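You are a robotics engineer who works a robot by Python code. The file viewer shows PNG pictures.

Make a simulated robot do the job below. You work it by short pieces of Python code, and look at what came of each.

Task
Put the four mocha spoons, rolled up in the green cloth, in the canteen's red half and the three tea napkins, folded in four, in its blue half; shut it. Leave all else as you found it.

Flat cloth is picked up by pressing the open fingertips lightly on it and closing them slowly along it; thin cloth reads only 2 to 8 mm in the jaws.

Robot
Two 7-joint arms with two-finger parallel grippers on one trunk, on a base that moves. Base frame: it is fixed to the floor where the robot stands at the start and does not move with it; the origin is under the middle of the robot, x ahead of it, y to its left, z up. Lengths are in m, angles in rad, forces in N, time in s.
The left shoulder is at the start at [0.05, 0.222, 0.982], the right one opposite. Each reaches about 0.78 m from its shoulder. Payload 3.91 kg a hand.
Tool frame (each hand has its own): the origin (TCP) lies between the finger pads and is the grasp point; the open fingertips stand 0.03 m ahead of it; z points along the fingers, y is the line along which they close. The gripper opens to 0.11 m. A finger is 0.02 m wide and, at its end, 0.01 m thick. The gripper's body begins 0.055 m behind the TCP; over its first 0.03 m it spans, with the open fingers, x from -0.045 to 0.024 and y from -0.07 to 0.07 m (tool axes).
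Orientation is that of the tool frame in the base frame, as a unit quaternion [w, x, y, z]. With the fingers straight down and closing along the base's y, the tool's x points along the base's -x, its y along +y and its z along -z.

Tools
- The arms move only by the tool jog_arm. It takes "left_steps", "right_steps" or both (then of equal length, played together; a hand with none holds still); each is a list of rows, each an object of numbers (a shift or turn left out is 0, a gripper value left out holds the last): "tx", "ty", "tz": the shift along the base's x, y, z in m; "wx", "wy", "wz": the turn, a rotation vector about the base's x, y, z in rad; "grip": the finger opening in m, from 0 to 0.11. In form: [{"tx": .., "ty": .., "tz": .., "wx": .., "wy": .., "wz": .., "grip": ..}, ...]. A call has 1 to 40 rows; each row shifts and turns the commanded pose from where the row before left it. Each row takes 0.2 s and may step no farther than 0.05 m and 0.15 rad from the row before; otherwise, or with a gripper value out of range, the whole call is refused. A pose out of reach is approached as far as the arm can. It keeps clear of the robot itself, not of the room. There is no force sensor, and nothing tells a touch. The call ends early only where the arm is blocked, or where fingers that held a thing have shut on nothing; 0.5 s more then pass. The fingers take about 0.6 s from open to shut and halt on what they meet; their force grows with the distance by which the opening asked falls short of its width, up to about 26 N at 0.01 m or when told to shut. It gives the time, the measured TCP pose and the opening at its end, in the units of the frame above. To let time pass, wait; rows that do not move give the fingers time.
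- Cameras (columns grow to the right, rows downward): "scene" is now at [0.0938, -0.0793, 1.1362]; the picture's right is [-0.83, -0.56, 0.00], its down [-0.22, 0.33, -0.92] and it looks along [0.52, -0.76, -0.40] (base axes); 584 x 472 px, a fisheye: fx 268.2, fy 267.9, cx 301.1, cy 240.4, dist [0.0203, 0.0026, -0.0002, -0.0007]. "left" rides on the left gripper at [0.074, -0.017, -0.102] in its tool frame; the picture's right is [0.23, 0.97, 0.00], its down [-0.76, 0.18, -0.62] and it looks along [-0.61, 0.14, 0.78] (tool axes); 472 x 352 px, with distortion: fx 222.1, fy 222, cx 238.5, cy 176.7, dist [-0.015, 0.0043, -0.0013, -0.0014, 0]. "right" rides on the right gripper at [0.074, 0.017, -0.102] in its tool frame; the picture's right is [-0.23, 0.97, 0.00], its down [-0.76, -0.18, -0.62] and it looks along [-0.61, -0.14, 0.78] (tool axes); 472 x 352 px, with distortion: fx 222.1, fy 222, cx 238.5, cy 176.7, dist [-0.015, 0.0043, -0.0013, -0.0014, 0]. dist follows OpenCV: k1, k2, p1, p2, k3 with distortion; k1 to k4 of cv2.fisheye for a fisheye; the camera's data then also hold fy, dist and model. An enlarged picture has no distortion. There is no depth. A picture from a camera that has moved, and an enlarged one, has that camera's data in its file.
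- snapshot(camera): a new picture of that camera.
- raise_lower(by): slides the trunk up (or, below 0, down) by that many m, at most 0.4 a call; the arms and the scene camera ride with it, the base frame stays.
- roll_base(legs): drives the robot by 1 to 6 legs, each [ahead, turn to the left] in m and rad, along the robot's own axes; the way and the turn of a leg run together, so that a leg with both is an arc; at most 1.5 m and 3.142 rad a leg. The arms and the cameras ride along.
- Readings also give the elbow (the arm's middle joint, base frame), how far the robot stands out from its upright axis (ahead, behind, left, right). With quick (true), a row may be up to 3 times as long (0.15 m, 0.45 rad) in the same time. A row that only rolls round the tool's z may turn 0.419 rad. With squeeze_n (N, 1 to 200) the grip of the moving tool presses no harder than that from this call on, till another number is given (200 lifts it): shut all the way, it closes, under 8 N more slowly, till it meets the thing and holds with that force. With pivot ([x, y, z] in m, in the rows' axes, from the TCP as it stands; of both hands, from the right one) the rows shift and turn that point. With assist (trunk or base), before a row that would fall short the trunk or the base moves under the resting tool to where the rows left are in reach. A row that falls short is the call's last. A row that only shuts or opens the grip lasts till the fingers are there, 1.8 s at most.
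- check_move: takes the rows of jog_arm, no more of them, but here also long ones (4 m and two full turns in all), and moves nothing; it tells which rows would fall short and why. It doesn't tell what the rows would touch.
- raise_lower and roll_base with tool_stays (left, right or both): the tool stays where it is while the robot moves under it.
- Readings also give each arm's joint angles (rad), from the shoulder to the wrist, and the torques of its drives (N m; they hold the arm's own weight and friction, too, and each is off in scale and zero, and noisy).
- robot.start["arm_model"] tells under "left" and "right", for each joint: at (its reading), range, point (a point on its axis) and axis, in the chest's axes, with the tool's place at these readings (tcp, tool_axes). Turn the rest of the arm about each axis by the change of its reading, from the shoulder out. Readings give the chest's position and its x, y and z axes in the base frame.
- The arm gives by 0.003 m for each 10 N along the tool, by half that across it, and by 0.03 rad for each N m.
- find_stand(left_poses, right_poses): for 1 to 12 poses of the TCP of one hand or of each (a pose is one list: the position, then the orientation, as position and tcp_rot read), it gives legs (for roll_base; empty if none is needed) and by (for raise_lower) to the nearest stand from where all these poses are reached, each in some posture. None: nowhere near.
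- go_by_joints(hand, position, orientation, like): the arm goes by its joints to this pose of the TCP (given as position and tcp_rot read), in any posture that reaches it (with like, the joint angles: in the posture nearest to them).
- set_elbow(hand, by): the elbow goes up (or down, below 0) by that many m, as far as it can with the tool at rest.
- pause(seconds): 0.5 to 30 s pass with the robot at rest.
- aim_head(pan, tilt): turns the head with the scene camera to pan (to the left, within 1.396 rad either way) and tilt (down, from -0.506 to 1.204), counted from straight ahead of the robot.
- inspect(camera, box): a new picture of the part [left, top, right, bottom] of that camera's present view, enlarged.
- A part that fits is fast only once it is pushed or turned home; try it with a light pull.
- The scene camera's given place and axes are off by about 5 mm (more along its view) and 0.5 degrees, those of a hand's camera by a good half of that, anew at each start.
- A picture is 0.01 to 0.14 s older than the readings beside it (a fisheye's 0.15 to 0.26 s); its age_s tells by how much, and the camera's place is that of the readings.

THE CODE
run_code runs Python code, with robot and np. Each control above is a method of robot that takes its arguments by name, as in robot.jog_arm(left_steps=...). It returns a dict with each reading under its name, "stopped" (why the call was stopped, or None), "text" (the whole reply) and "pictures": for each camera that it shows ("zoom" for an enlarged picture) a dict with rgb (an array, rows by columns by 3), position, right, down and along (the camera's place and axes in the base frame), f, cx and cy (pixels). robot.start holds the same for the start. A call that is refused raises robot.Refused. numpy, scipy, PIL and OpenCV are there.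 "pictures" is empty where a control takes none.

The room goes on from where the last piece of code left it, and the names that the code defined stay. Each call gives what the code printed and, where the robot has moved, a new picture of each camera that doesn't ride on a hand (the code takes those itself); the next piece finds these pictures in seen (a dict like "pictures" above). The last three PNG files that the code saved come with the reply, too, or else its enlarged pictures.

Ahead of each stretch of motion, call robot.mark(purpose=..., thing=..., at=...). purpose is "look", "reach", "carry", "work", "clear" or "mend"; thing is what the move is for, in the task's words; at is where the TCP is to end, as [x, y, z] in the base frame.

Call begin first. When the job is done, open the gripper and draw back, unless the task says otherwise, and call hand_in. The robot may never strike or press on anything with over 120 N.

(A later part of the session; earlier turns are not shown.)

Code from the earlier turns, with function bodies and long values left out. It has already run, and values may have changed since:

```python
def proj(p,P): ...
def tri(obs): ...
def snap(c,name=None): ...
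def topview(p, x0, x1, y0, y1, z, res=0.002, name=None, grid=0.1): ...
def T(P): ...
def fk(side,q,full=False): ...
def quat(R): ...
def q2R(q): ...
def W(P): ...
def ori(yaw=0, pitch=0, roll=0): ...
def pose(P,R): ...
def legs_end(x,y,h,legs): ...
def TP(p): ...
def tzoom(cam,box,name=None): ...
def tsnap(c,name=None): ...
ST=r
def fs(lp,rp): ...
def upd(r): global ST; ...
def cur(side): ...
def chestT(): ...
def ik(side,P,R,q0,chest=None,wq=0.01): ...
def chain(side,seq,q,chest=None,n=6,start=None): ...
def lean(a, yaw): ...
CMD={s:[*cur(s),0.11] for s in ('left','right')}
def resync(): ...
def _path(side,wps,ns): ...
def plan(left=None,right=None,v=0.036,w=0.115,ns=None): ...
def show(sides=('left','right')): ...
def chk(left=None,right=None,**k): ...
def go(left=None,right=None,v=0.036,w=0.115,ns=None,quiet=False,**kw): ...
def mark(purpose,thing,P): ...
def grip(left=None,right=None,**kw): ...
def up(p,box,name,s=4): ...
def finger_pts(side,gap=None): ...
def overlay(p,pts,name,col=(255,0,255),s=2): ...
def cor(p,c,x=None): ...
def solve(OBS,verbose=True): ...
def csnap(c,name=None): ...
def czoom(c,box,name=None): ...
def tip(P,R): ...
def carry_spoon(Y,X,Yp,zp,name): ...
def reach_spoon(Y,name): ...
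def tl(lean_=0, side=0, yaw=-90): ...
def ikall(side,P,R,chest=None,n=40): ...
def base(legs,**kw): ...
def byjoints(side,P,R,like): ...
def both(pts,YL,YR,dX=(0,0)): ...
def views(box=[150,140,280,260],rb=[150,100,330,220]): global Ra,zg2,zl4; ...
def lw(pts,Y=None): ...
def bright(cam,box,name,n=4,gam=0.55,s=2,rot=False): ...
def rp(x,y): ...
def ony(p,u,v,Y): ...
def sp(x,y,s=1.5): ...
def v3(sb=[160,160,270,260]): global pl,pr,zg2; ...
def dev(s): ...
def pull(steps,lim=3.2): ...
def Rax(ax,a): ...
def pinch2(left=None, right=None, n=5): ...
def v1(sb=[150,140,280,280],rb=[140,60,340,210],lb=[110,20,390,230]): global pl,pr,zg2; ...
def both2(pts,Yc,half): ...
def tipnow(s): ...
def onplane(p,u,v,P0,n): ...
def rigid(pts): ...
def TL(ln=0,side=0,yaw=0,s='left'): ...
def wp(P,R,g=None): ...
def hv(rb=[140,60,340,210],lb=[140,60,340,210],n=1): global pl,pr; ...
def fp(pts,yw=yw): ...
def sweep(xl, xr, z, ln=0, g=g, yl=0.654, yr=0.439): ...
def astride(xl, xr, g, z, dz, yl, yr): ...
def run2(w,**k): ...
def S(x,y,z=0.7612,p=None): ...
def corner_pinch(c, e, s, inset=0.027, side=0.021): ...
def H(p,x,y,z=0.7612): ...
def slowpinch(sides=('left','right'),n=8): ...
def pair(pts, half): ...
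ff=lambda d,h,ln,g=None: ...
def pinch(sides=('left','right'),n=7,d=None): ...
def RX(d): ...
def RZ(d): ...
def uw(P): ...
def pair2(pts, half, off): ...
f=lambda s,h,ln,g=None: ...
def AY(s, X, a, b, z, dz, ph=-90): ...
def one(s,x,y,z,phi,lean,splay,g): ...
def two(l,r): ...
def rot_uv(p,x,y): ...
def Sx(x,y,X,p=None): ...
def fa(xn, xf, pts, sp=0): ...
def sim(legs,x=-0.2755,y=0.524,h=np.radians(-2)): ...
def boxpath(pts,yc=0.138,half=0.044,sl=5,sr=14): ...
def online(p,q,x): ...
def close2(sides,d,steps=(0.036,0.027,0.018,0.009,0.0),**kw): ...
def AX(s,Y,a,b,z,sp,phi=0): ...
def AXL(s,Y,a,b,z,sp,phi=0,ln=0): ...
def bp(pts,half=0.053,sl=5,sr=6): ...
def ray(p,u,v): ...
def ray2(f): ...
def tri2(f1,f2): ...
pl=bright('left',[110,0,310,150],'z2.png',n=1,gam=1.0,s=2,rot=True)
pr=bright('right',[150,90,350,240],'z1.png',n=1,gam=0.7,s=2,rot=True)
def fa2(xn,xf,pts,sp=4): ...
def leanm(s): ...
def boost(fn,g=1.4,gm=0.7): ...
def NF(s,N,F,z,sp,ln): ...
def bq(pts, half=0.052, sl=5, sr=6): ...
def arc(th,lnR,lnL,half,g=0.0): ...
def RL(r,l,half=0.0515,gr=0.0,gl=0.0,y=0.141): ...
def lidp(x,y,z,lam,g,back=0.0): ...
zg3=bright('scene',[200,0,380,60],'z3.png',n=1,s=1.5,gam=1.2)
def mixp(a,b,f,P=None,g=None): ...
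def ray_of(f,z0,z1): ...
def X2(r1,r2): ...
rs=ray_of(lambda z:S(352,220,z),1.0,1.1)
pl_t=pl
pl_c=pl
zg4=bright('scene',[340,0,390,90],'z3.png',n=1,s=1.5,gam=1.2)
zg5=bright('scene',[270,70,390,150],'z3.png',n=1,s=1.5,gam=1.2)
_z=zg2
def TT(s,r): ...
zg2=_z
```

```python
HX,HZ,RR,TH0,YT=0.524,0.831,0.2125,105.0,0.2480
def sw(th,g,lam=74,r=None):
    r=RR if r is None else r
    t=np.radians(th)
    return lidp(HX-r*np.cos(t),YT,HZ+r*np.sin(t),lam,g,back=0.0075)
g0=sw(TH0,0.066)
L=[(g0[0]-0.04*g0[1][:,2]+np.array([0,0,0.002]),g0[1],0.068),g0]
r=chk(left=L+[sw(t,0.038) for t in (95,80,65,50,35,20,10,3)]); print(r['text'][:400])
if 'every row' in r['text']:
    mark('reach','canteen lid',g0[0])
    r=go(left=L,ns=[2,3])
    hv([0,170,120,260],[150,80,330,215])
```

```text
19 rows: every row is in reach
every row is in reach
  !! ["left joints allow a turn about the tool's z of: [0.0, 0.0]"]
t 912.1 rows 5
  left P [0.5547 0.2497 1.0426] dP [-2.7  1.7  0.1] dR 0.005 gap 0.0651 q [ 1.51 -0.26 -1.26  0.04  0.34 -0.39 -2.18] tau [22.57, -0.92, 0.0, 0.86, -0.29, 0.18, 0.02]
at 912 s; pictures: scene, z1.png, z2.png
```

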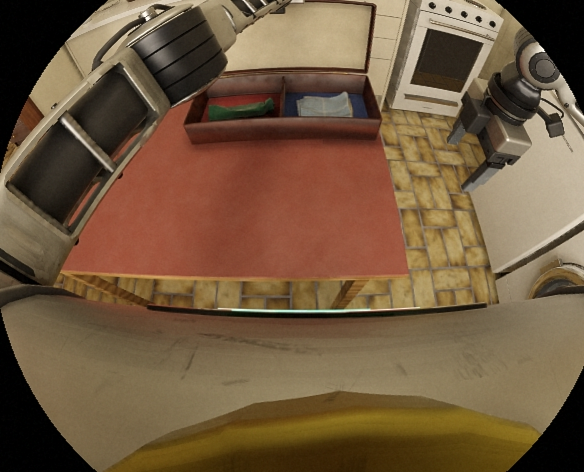

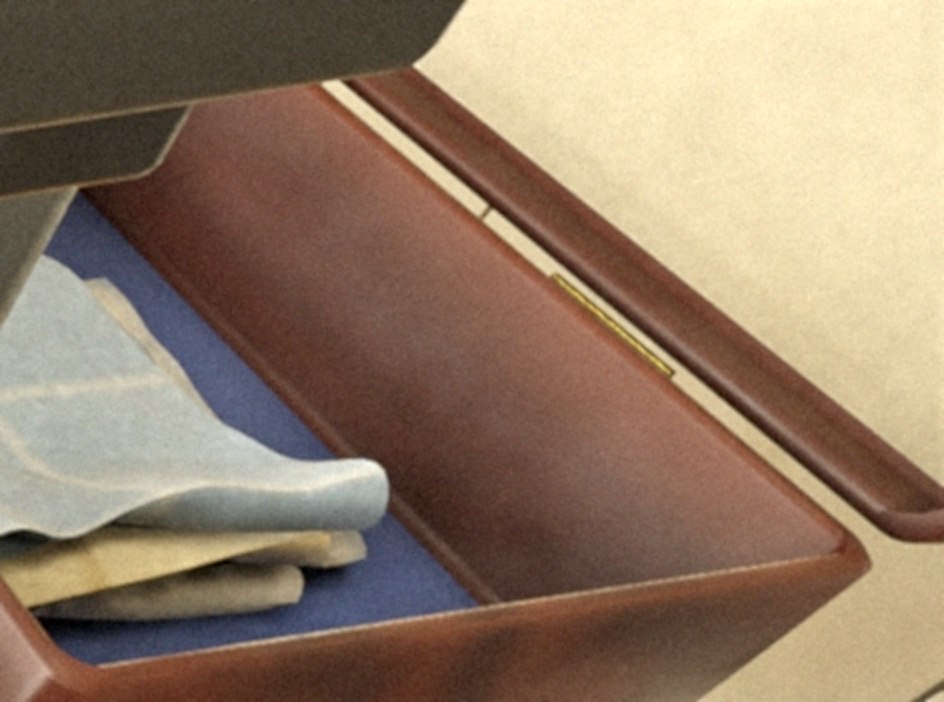

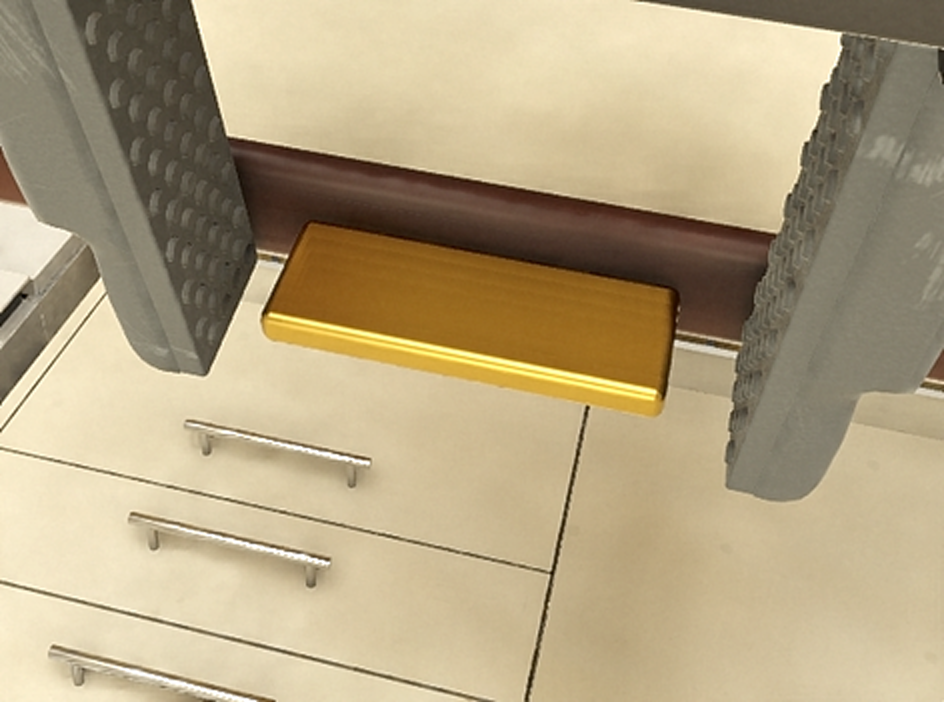

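```python
def meas(s='left'):
    q=ST[s+'_tcp_rot']; return T(np.array(ST[s+'_position']))
Pm=meas(); Rm=CMD['left'][1]
for nm,new,old in [('top near -Y',(264,320),(385,506)),('top far -Y',(268,340),(384,512)),('top near +Y',(662,396),(552,542)),('top far +Y',(658,415),(551,549)),('root -Y',(306,224),(400,456)),('root +Y',(678,290),(560,490))]:
    p,e=X2(ray_of(lambda z:H(pl,*new,z),1.0,1.1),ray_of(lambda z:H(pl_t,*old,z),1.0,1.1))
    print(nm,p,round(e,4),'tool',Rm.T@(p-Pm), 'r',round(np.hypot(p[0]-HX,p[2]-HZ),4),'th',round(np.degrees(np.arctan2(p[2]-HZ,HX-p[0])),1))
```

```text
top near -Y [0.5754 0.2236 1.0421] 0.002 tool [0.0053 0.0261 0.0201] r 0.2173 th 103.7
top far -Y [0.5803 0.223  1.0408] 0.0014 tool [0.0053 0.0266 0.0251] r 0.2172 th 105.0
top near +Y [0.5797 0.2724 1.0376] 0.0008 tool [ 0.0021 -0.0227  0.0254] r 0.214 th 105.1
top far +Y [0.5828 0.2725 1.0378] 0.0009 tool [ 0.0031 -0.0228  0.0284] r 0.215 th 105.9
root -Y [0.5722 0.2233 1.0265] 0.0016 tool [-0.0106  0.0264  0.0213] r 0.2014 th 103.9
root +Y [0.5737 0.2722 1.0243] 0.0007 tool [-0.0124 -0.0226  0.0233] r 0.1995 th 104.4
at 912 s; pictures: none, as the robot has not moved
```

```python
RR=0.2122
mark('work','canteen lid',sw(2.5,0.038)[0])
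gq=sw(104.6,0.038); gq=(gq[0]+np.array([0,-0.0013,0]),gq[1],0.038)
r=go(left=[gq],ns=[3])
print(ST['left_finger_gap'])
if 0.044<ST['left_finger_gap']<0.053:
    ths=[102,97,90,82,74,66,58,50,42,34,26,19,13,9]
    r=go(left=[sw(t,0.038) for t in ths],ns=[1]*len(ths))
hv([0,150,160,270],[150,80,330,215])
zg2=bright('scene',[170,40,410,200],'z3.png',n=1,s=1.5,gam=1.2)
```

```text
!! ["left joints allow a turn about the tool's z of: [0.873, -5.236]"]
t 913.8 rows 3
  left P [0.555  0.249  1.0427] dP [-0.9  2.3  0.2] dR 0.005 gap 0.0497 q [ 1.5  -0.22 -1.28  0.15  0.31 -0.44 -2.14] tau [23.81, -1.65, 0.39, 1.5, -0.32, 0.79, 0.18]
0.0497
  !! ["left joints allow a turn about the tool's z of: [2.443, -3.665]"]
t 917.0 rows 14
  left P [0.2938 0.2496 0.8707] dP [1.  1.6 0.3] dR 0.003 gap 0.05 q [ 0.98  0.44 -1.57  1.79 -0.32 -1.37 -1.5 ] tau [15.02, -1.64, 3.45, 3.51, -0.88, 0.12, 0.08]
at 917 s; pictures: scene, z1.png, z2.png, z3.png
```

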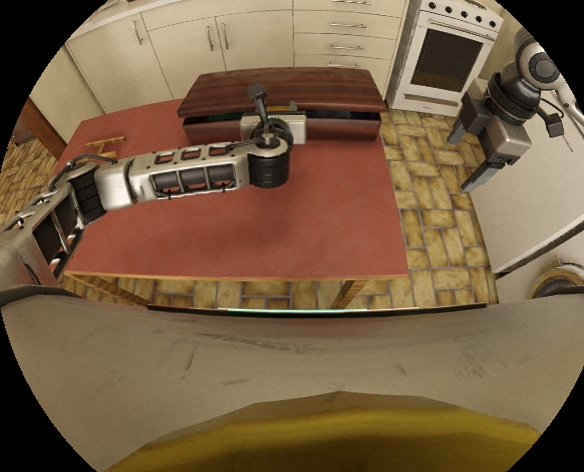

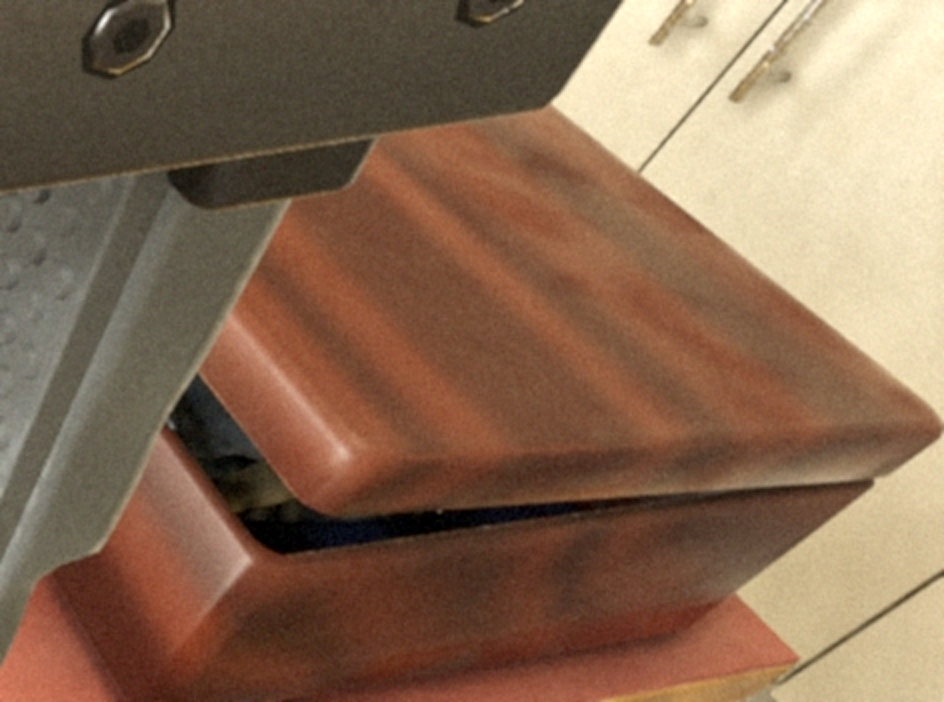

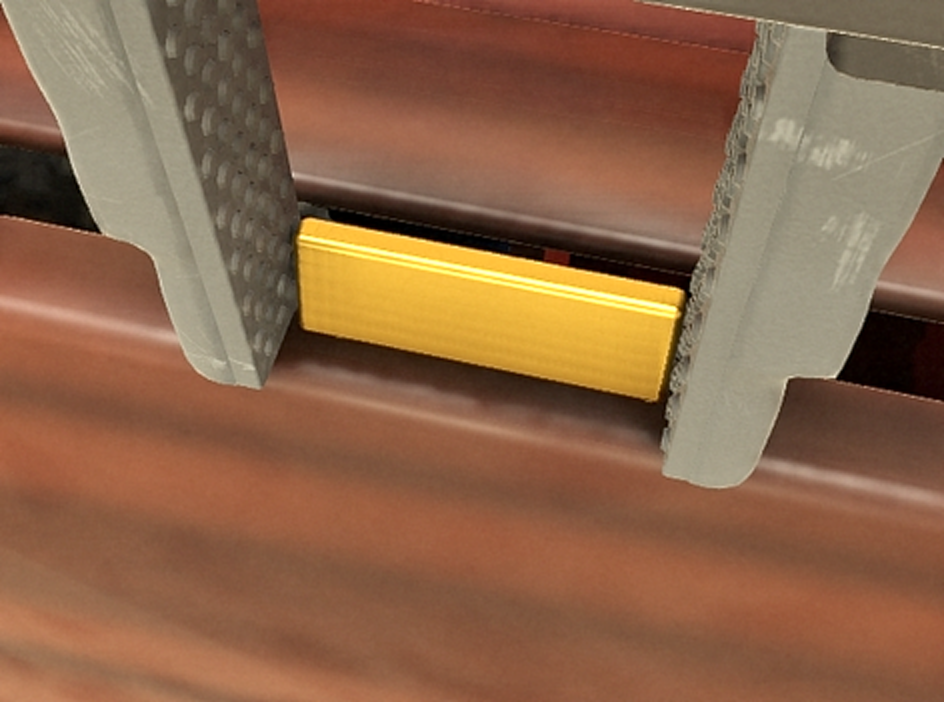

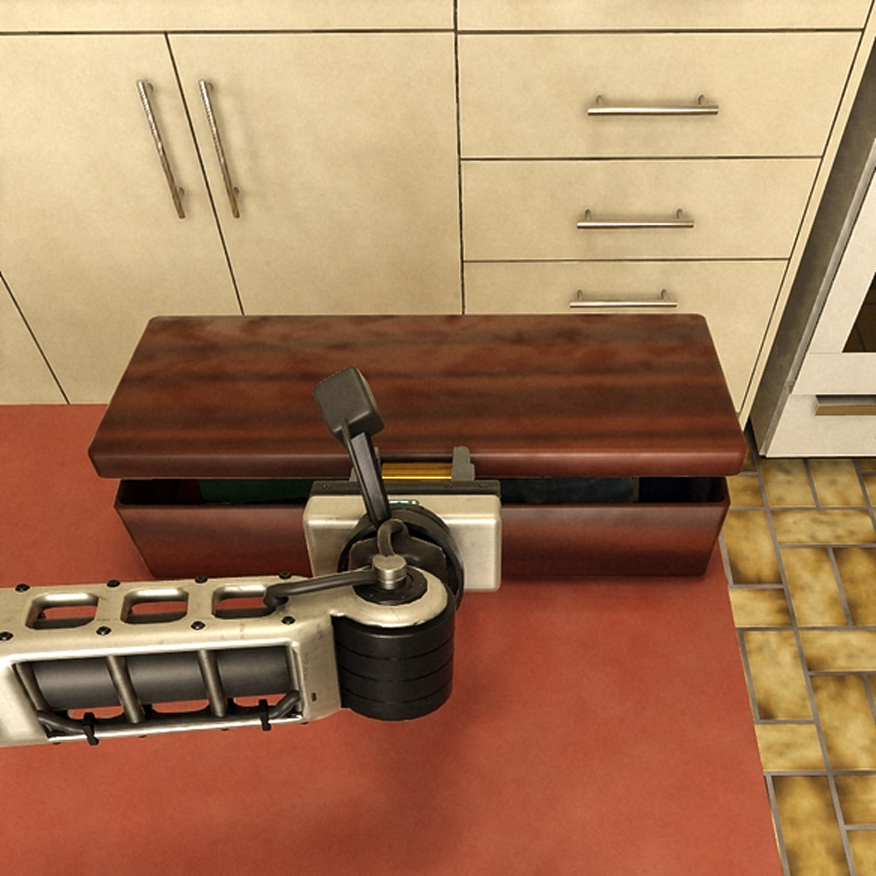

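```python
a,b=Sx(600,477,0.3275),Sx(600,504,0.328); print(a,b,a[2]-b[2])
gap=a[2]-b[2]; dth=np.degrees(gap/0.198); print(dth)
thE=float(np.clip(9-dth,1.8,3.5)); print(thE)
r=go(left=[sw(t,0.038) for t in (6.0,(thE+4.5)/2+0.3,thE)],ns=[1,1,1])
hv([0,150,160,270],[150,80,330,215])
zg2=bright('scene',[170,40,410,200],'z3.png',n=1,s=1.5,gam=1.2)
```

```text
[0.3275 0.1205 0.849 ] [0.328  0.1173 0.826 ] 0.02302264565894485
6.662123381225888
2.3378766187741116
  !! ["left joints allow a turn about the tool's z of: [2.269, -3.665]"]
t 917.8 rows 3
  left P [0.2916 0.2497 0.8511] dP [1.3 1.7 5.2] dR 0.008 gap 0.0497 q [ 0.95  0.43 -1.59  1.74 -0.37 -1.34 -1.46] tau [8.67, -1.65, 1.05, 1.95, 0.67, 0.61, 0.13]
at 918 s; pictures: scene, z1.png, z2.png, z3.png
```

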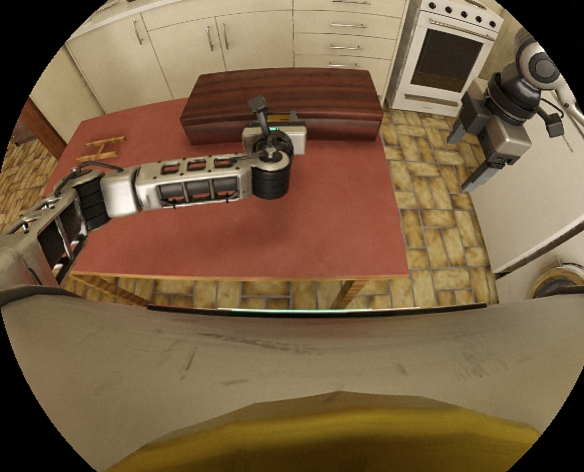

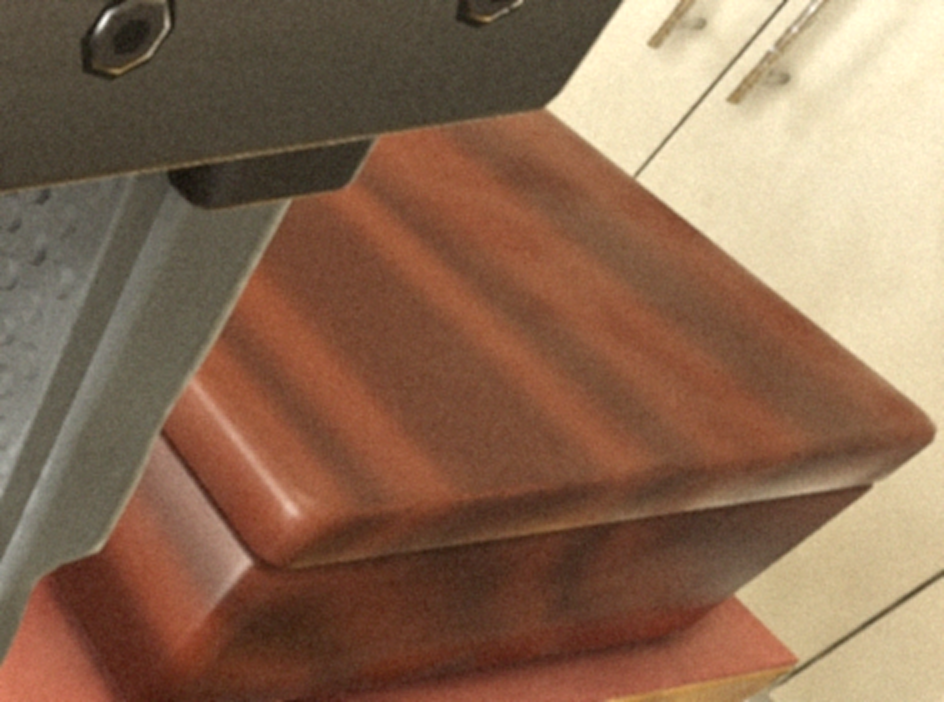

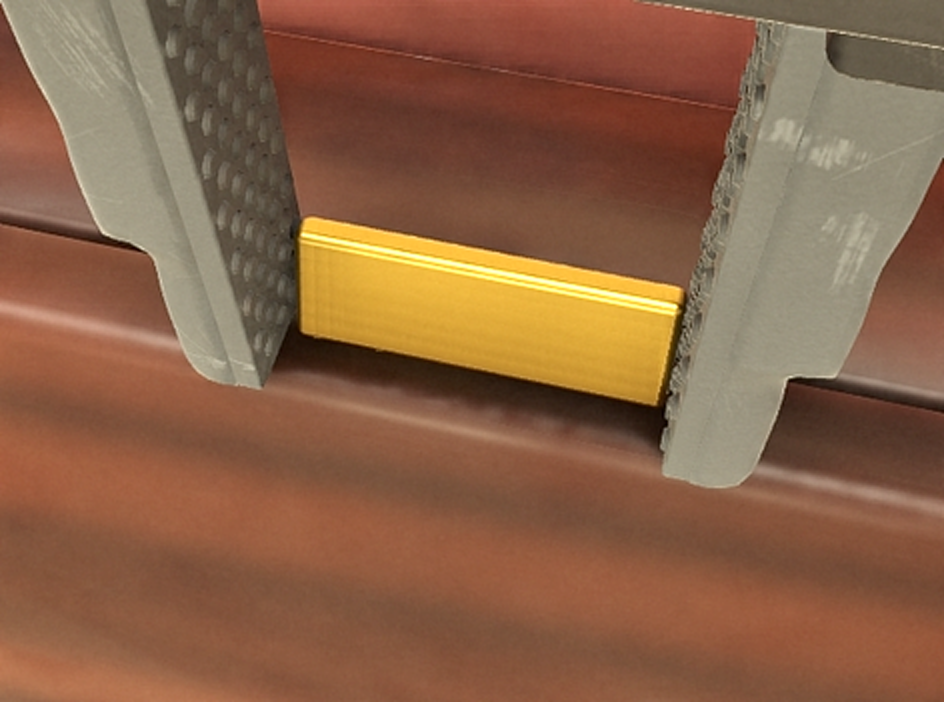

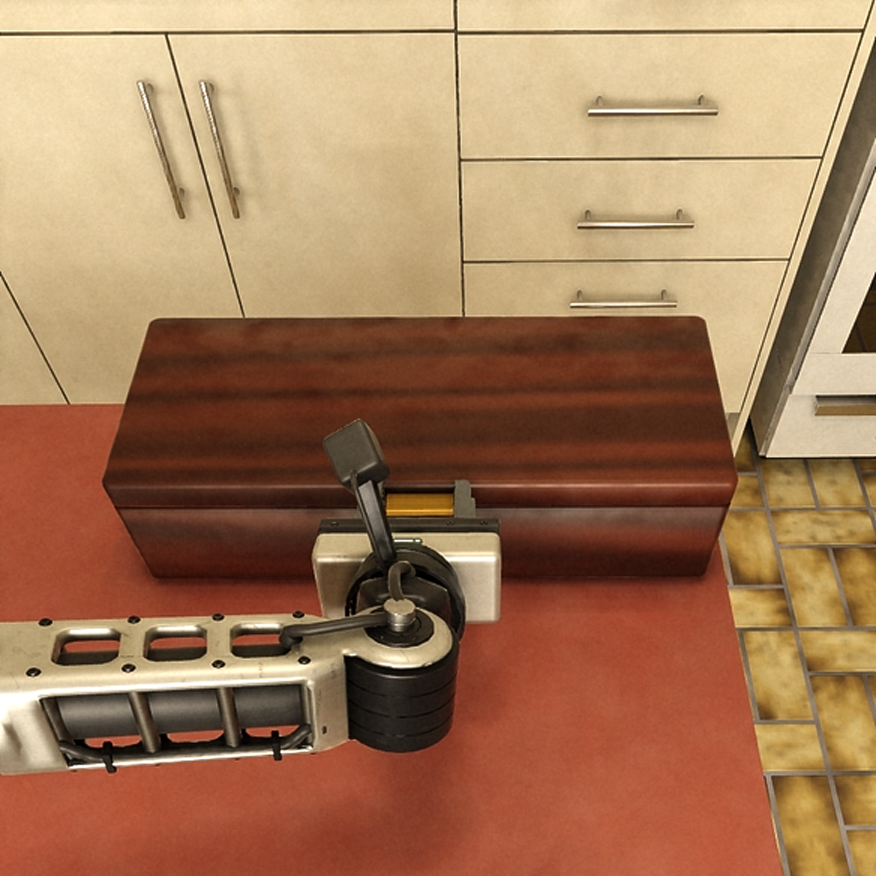

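```python
c=tuple(CMD['left'])
up=np.array([0,0,0.0035])
L=[(c[0]+up,c[1],0.075),(c[0]+np.array([-0.035,0,0.018]),c[1],0.08),lidp(0.17,0.40,0.94,45,0.08)]
mark('clear','canteen lid',L[-1][0])
r=chk(left=L); print(r['text'][:200])
if 'every row' in r['text']:
    r=go(left=L,ns=[3,2,6])
hv([0,150,160,270],[100,150,380,350])
zg2=bright('scene',[170,40,410,200],'z3.png',n=1,s=1.5,gam=1.2)
```

```text
9 rows: left hand would fall short: row 8, 9 (row 8: joint 4 at its end (1 is at the shoulder); short by 0.025 m and 0.052 rad; the last pose is in reach with the trunk moved by 0.1 m; with assist the robot looks for a place from which the rows are in reach)
left hand would fall short: row 8, 9 (row 8: joint 4 at its end (1 is at the shoulder); short by 0.025 m and 0.052 rad; the last pose is in reach with the trunk moved by 0.1 m; with assist the robot l
at 918 s; pictures: scene, z1.png, z2.png, z3.png
```

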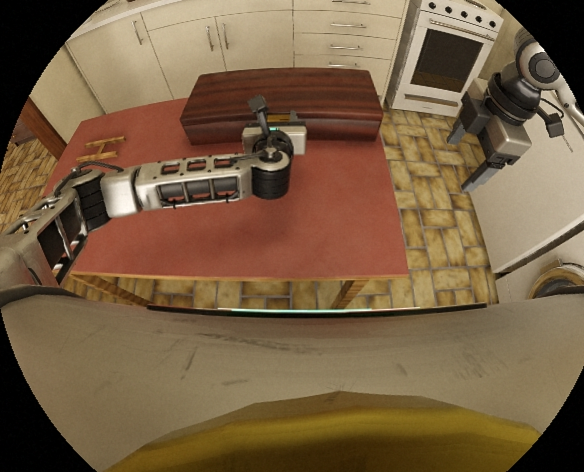

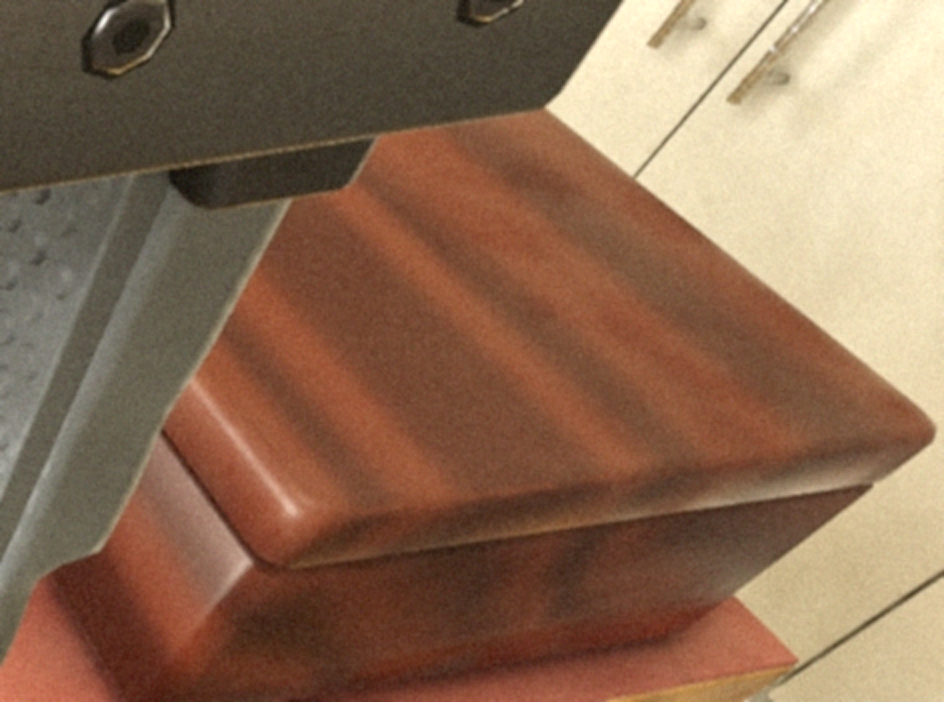

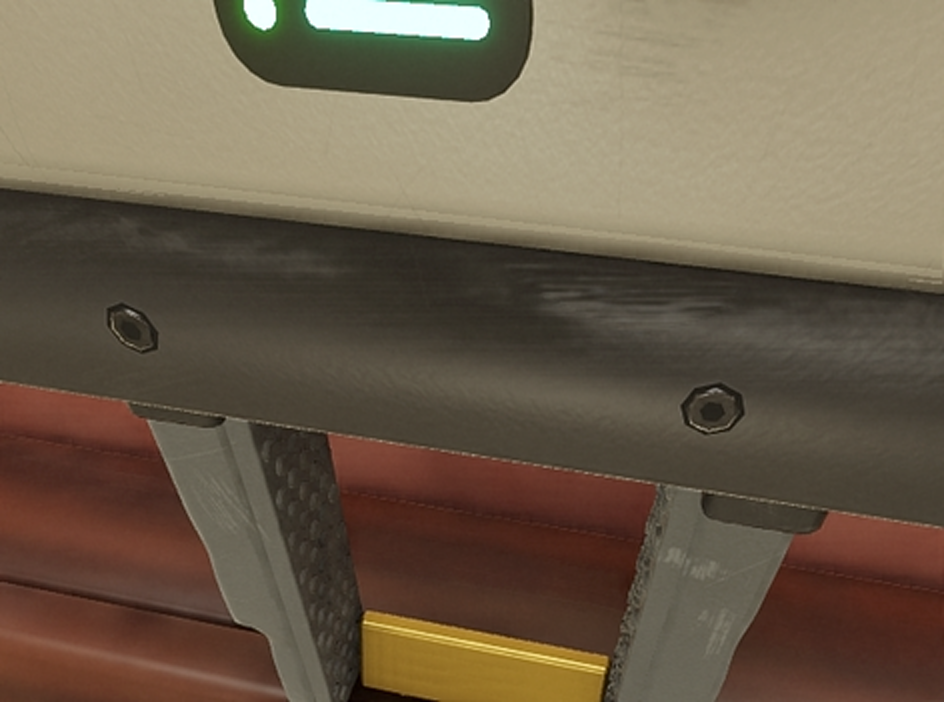

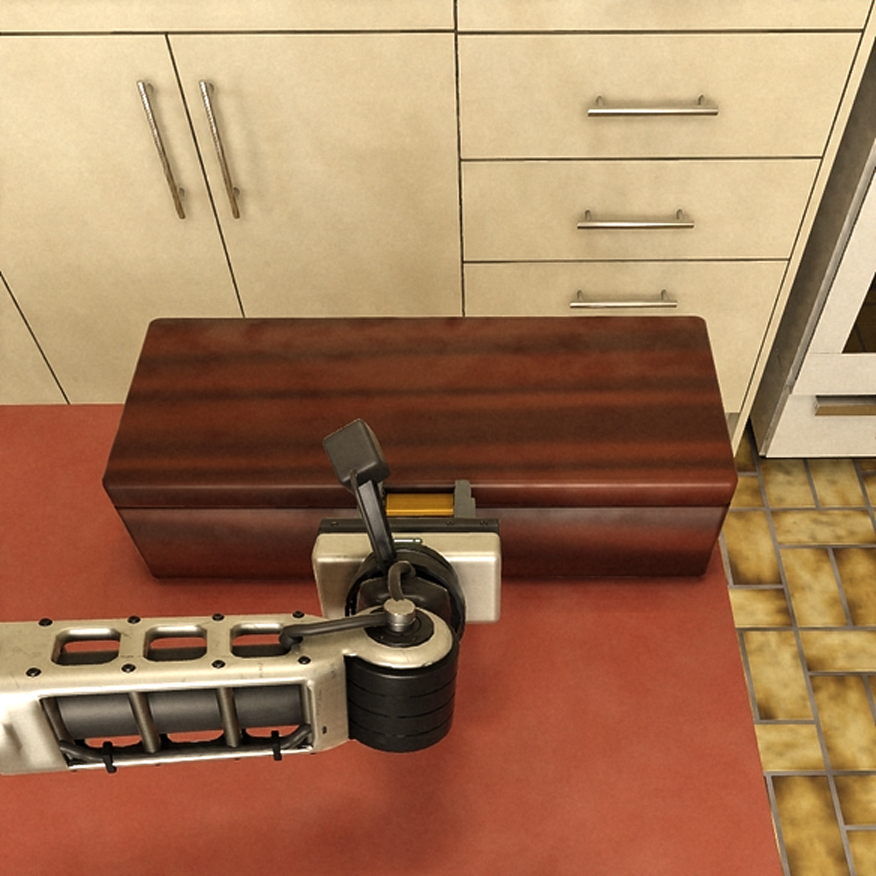

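```python
for last in (lidp(0.17,0.38,0.91,20,0.08),lidp(0.19,0.36,0.90,20,0.08),lidp(0.20,0.33,0.90,15,0.08)):
    L=[(c[0]+up,c[1],0.075),(c[0]+np.array([-0.035,0,0.018]),c[1],0.08),last]
    r=chk(left=L); print(r['text'][:120])
    if 'every row' in r['text']:
        mark('clear','canteen lid',last[0])
        r=go(left=L,ns=[3,2,9]); break
hv([0,150,160,270],[100,0,380,200])
zg2=bright('scene',[170,40,410,200],'z3.png',n=1,s=1.5,gam=1.2)
```

```text
13 rows: every row is in reach
every row is in reach
  !! ["left joints allow a turn about the tool's z of: [1.047, -5.061]"]
t 921.2 rows 15
  left P [0.1595 0.3811 0.9386] dP [-0.3  1.1  0.4] dR 0.001 gap 0.0808 q [ 1.14  0.92 -1.11  2.26  1.1  -1.7  -1.93] tau [14.38, 0.94, 3.78, -0.02, -0.25, 0.0, 0.06]
at 921 s; pictures: scene, z1.png, z2.png, z3.png
```

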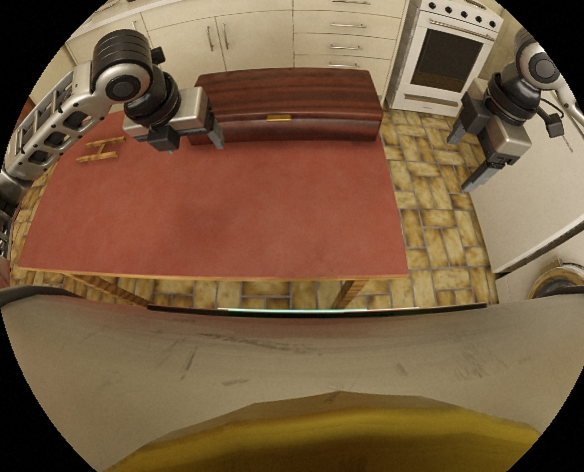

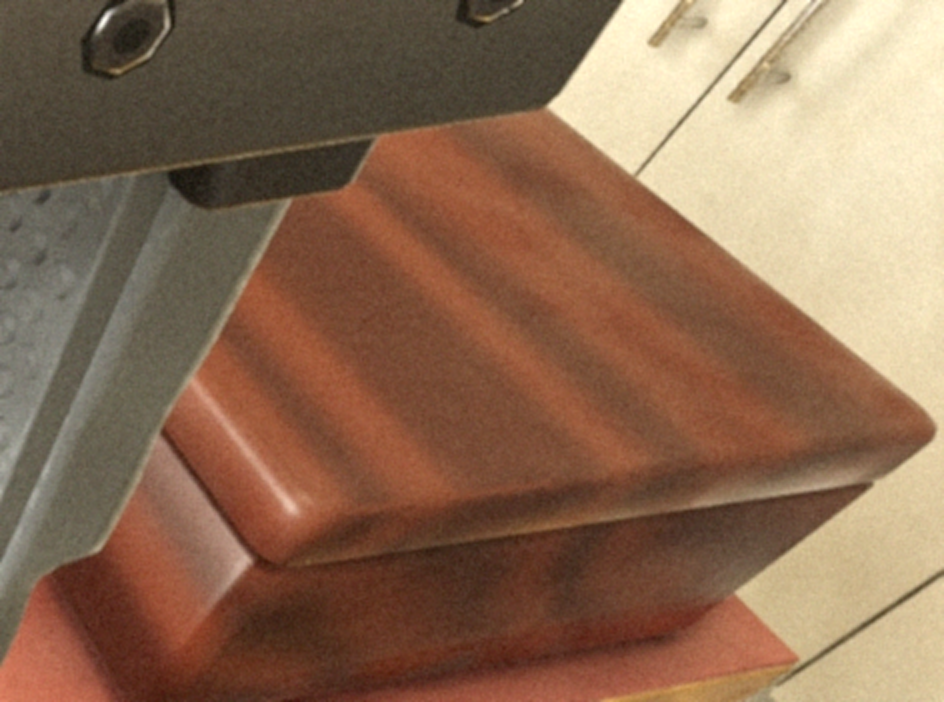

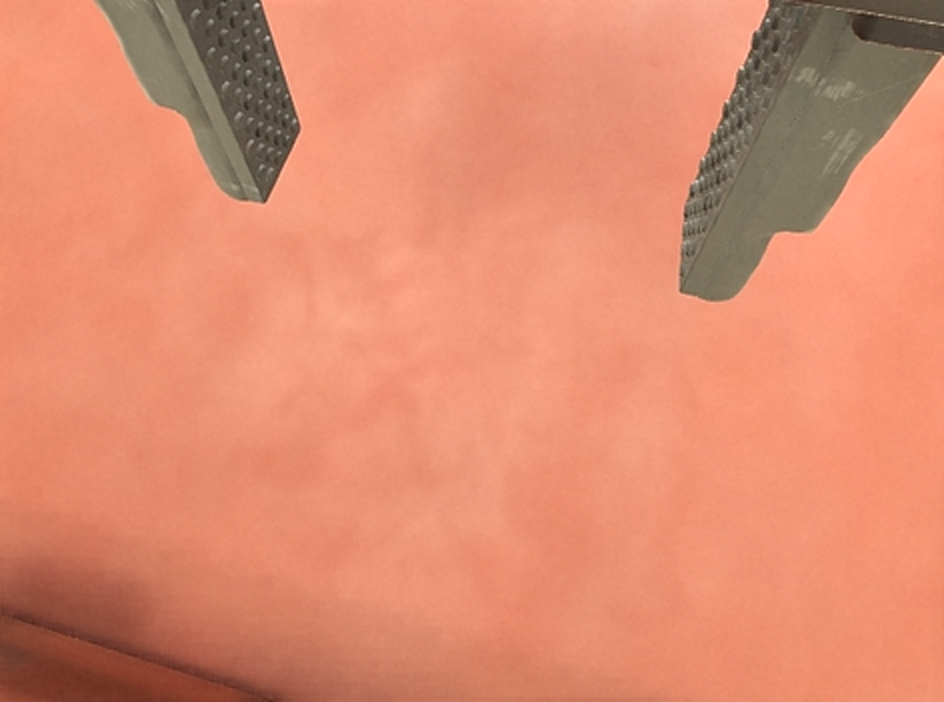

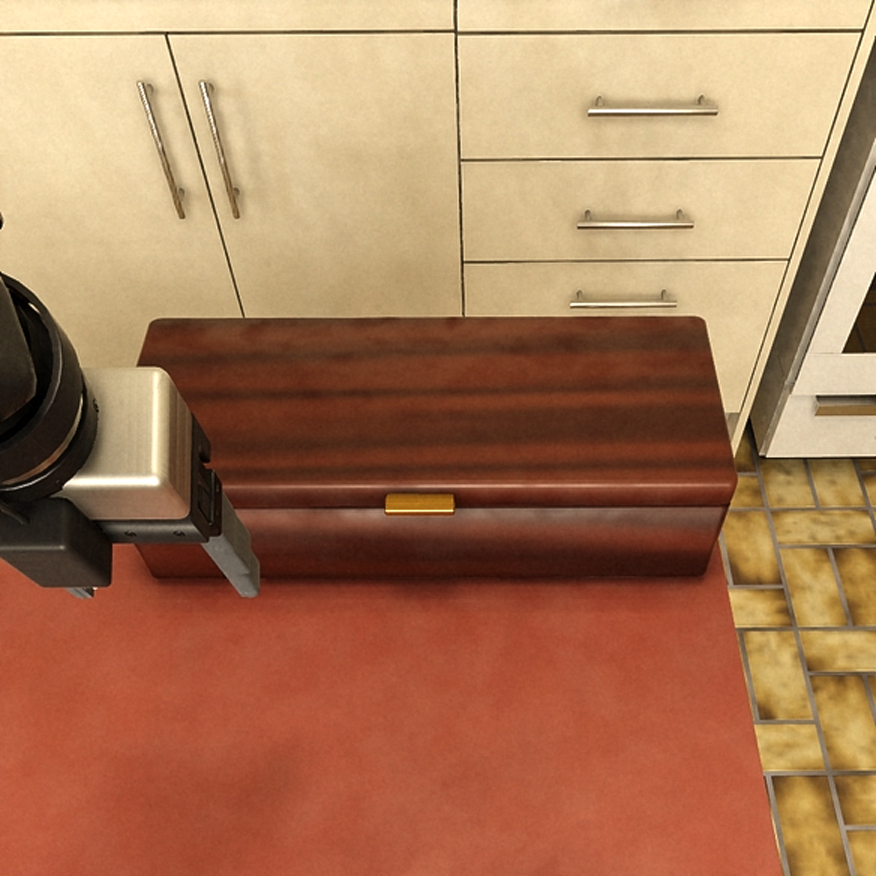

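Request:
hand_in()

```text
Handed in.
```

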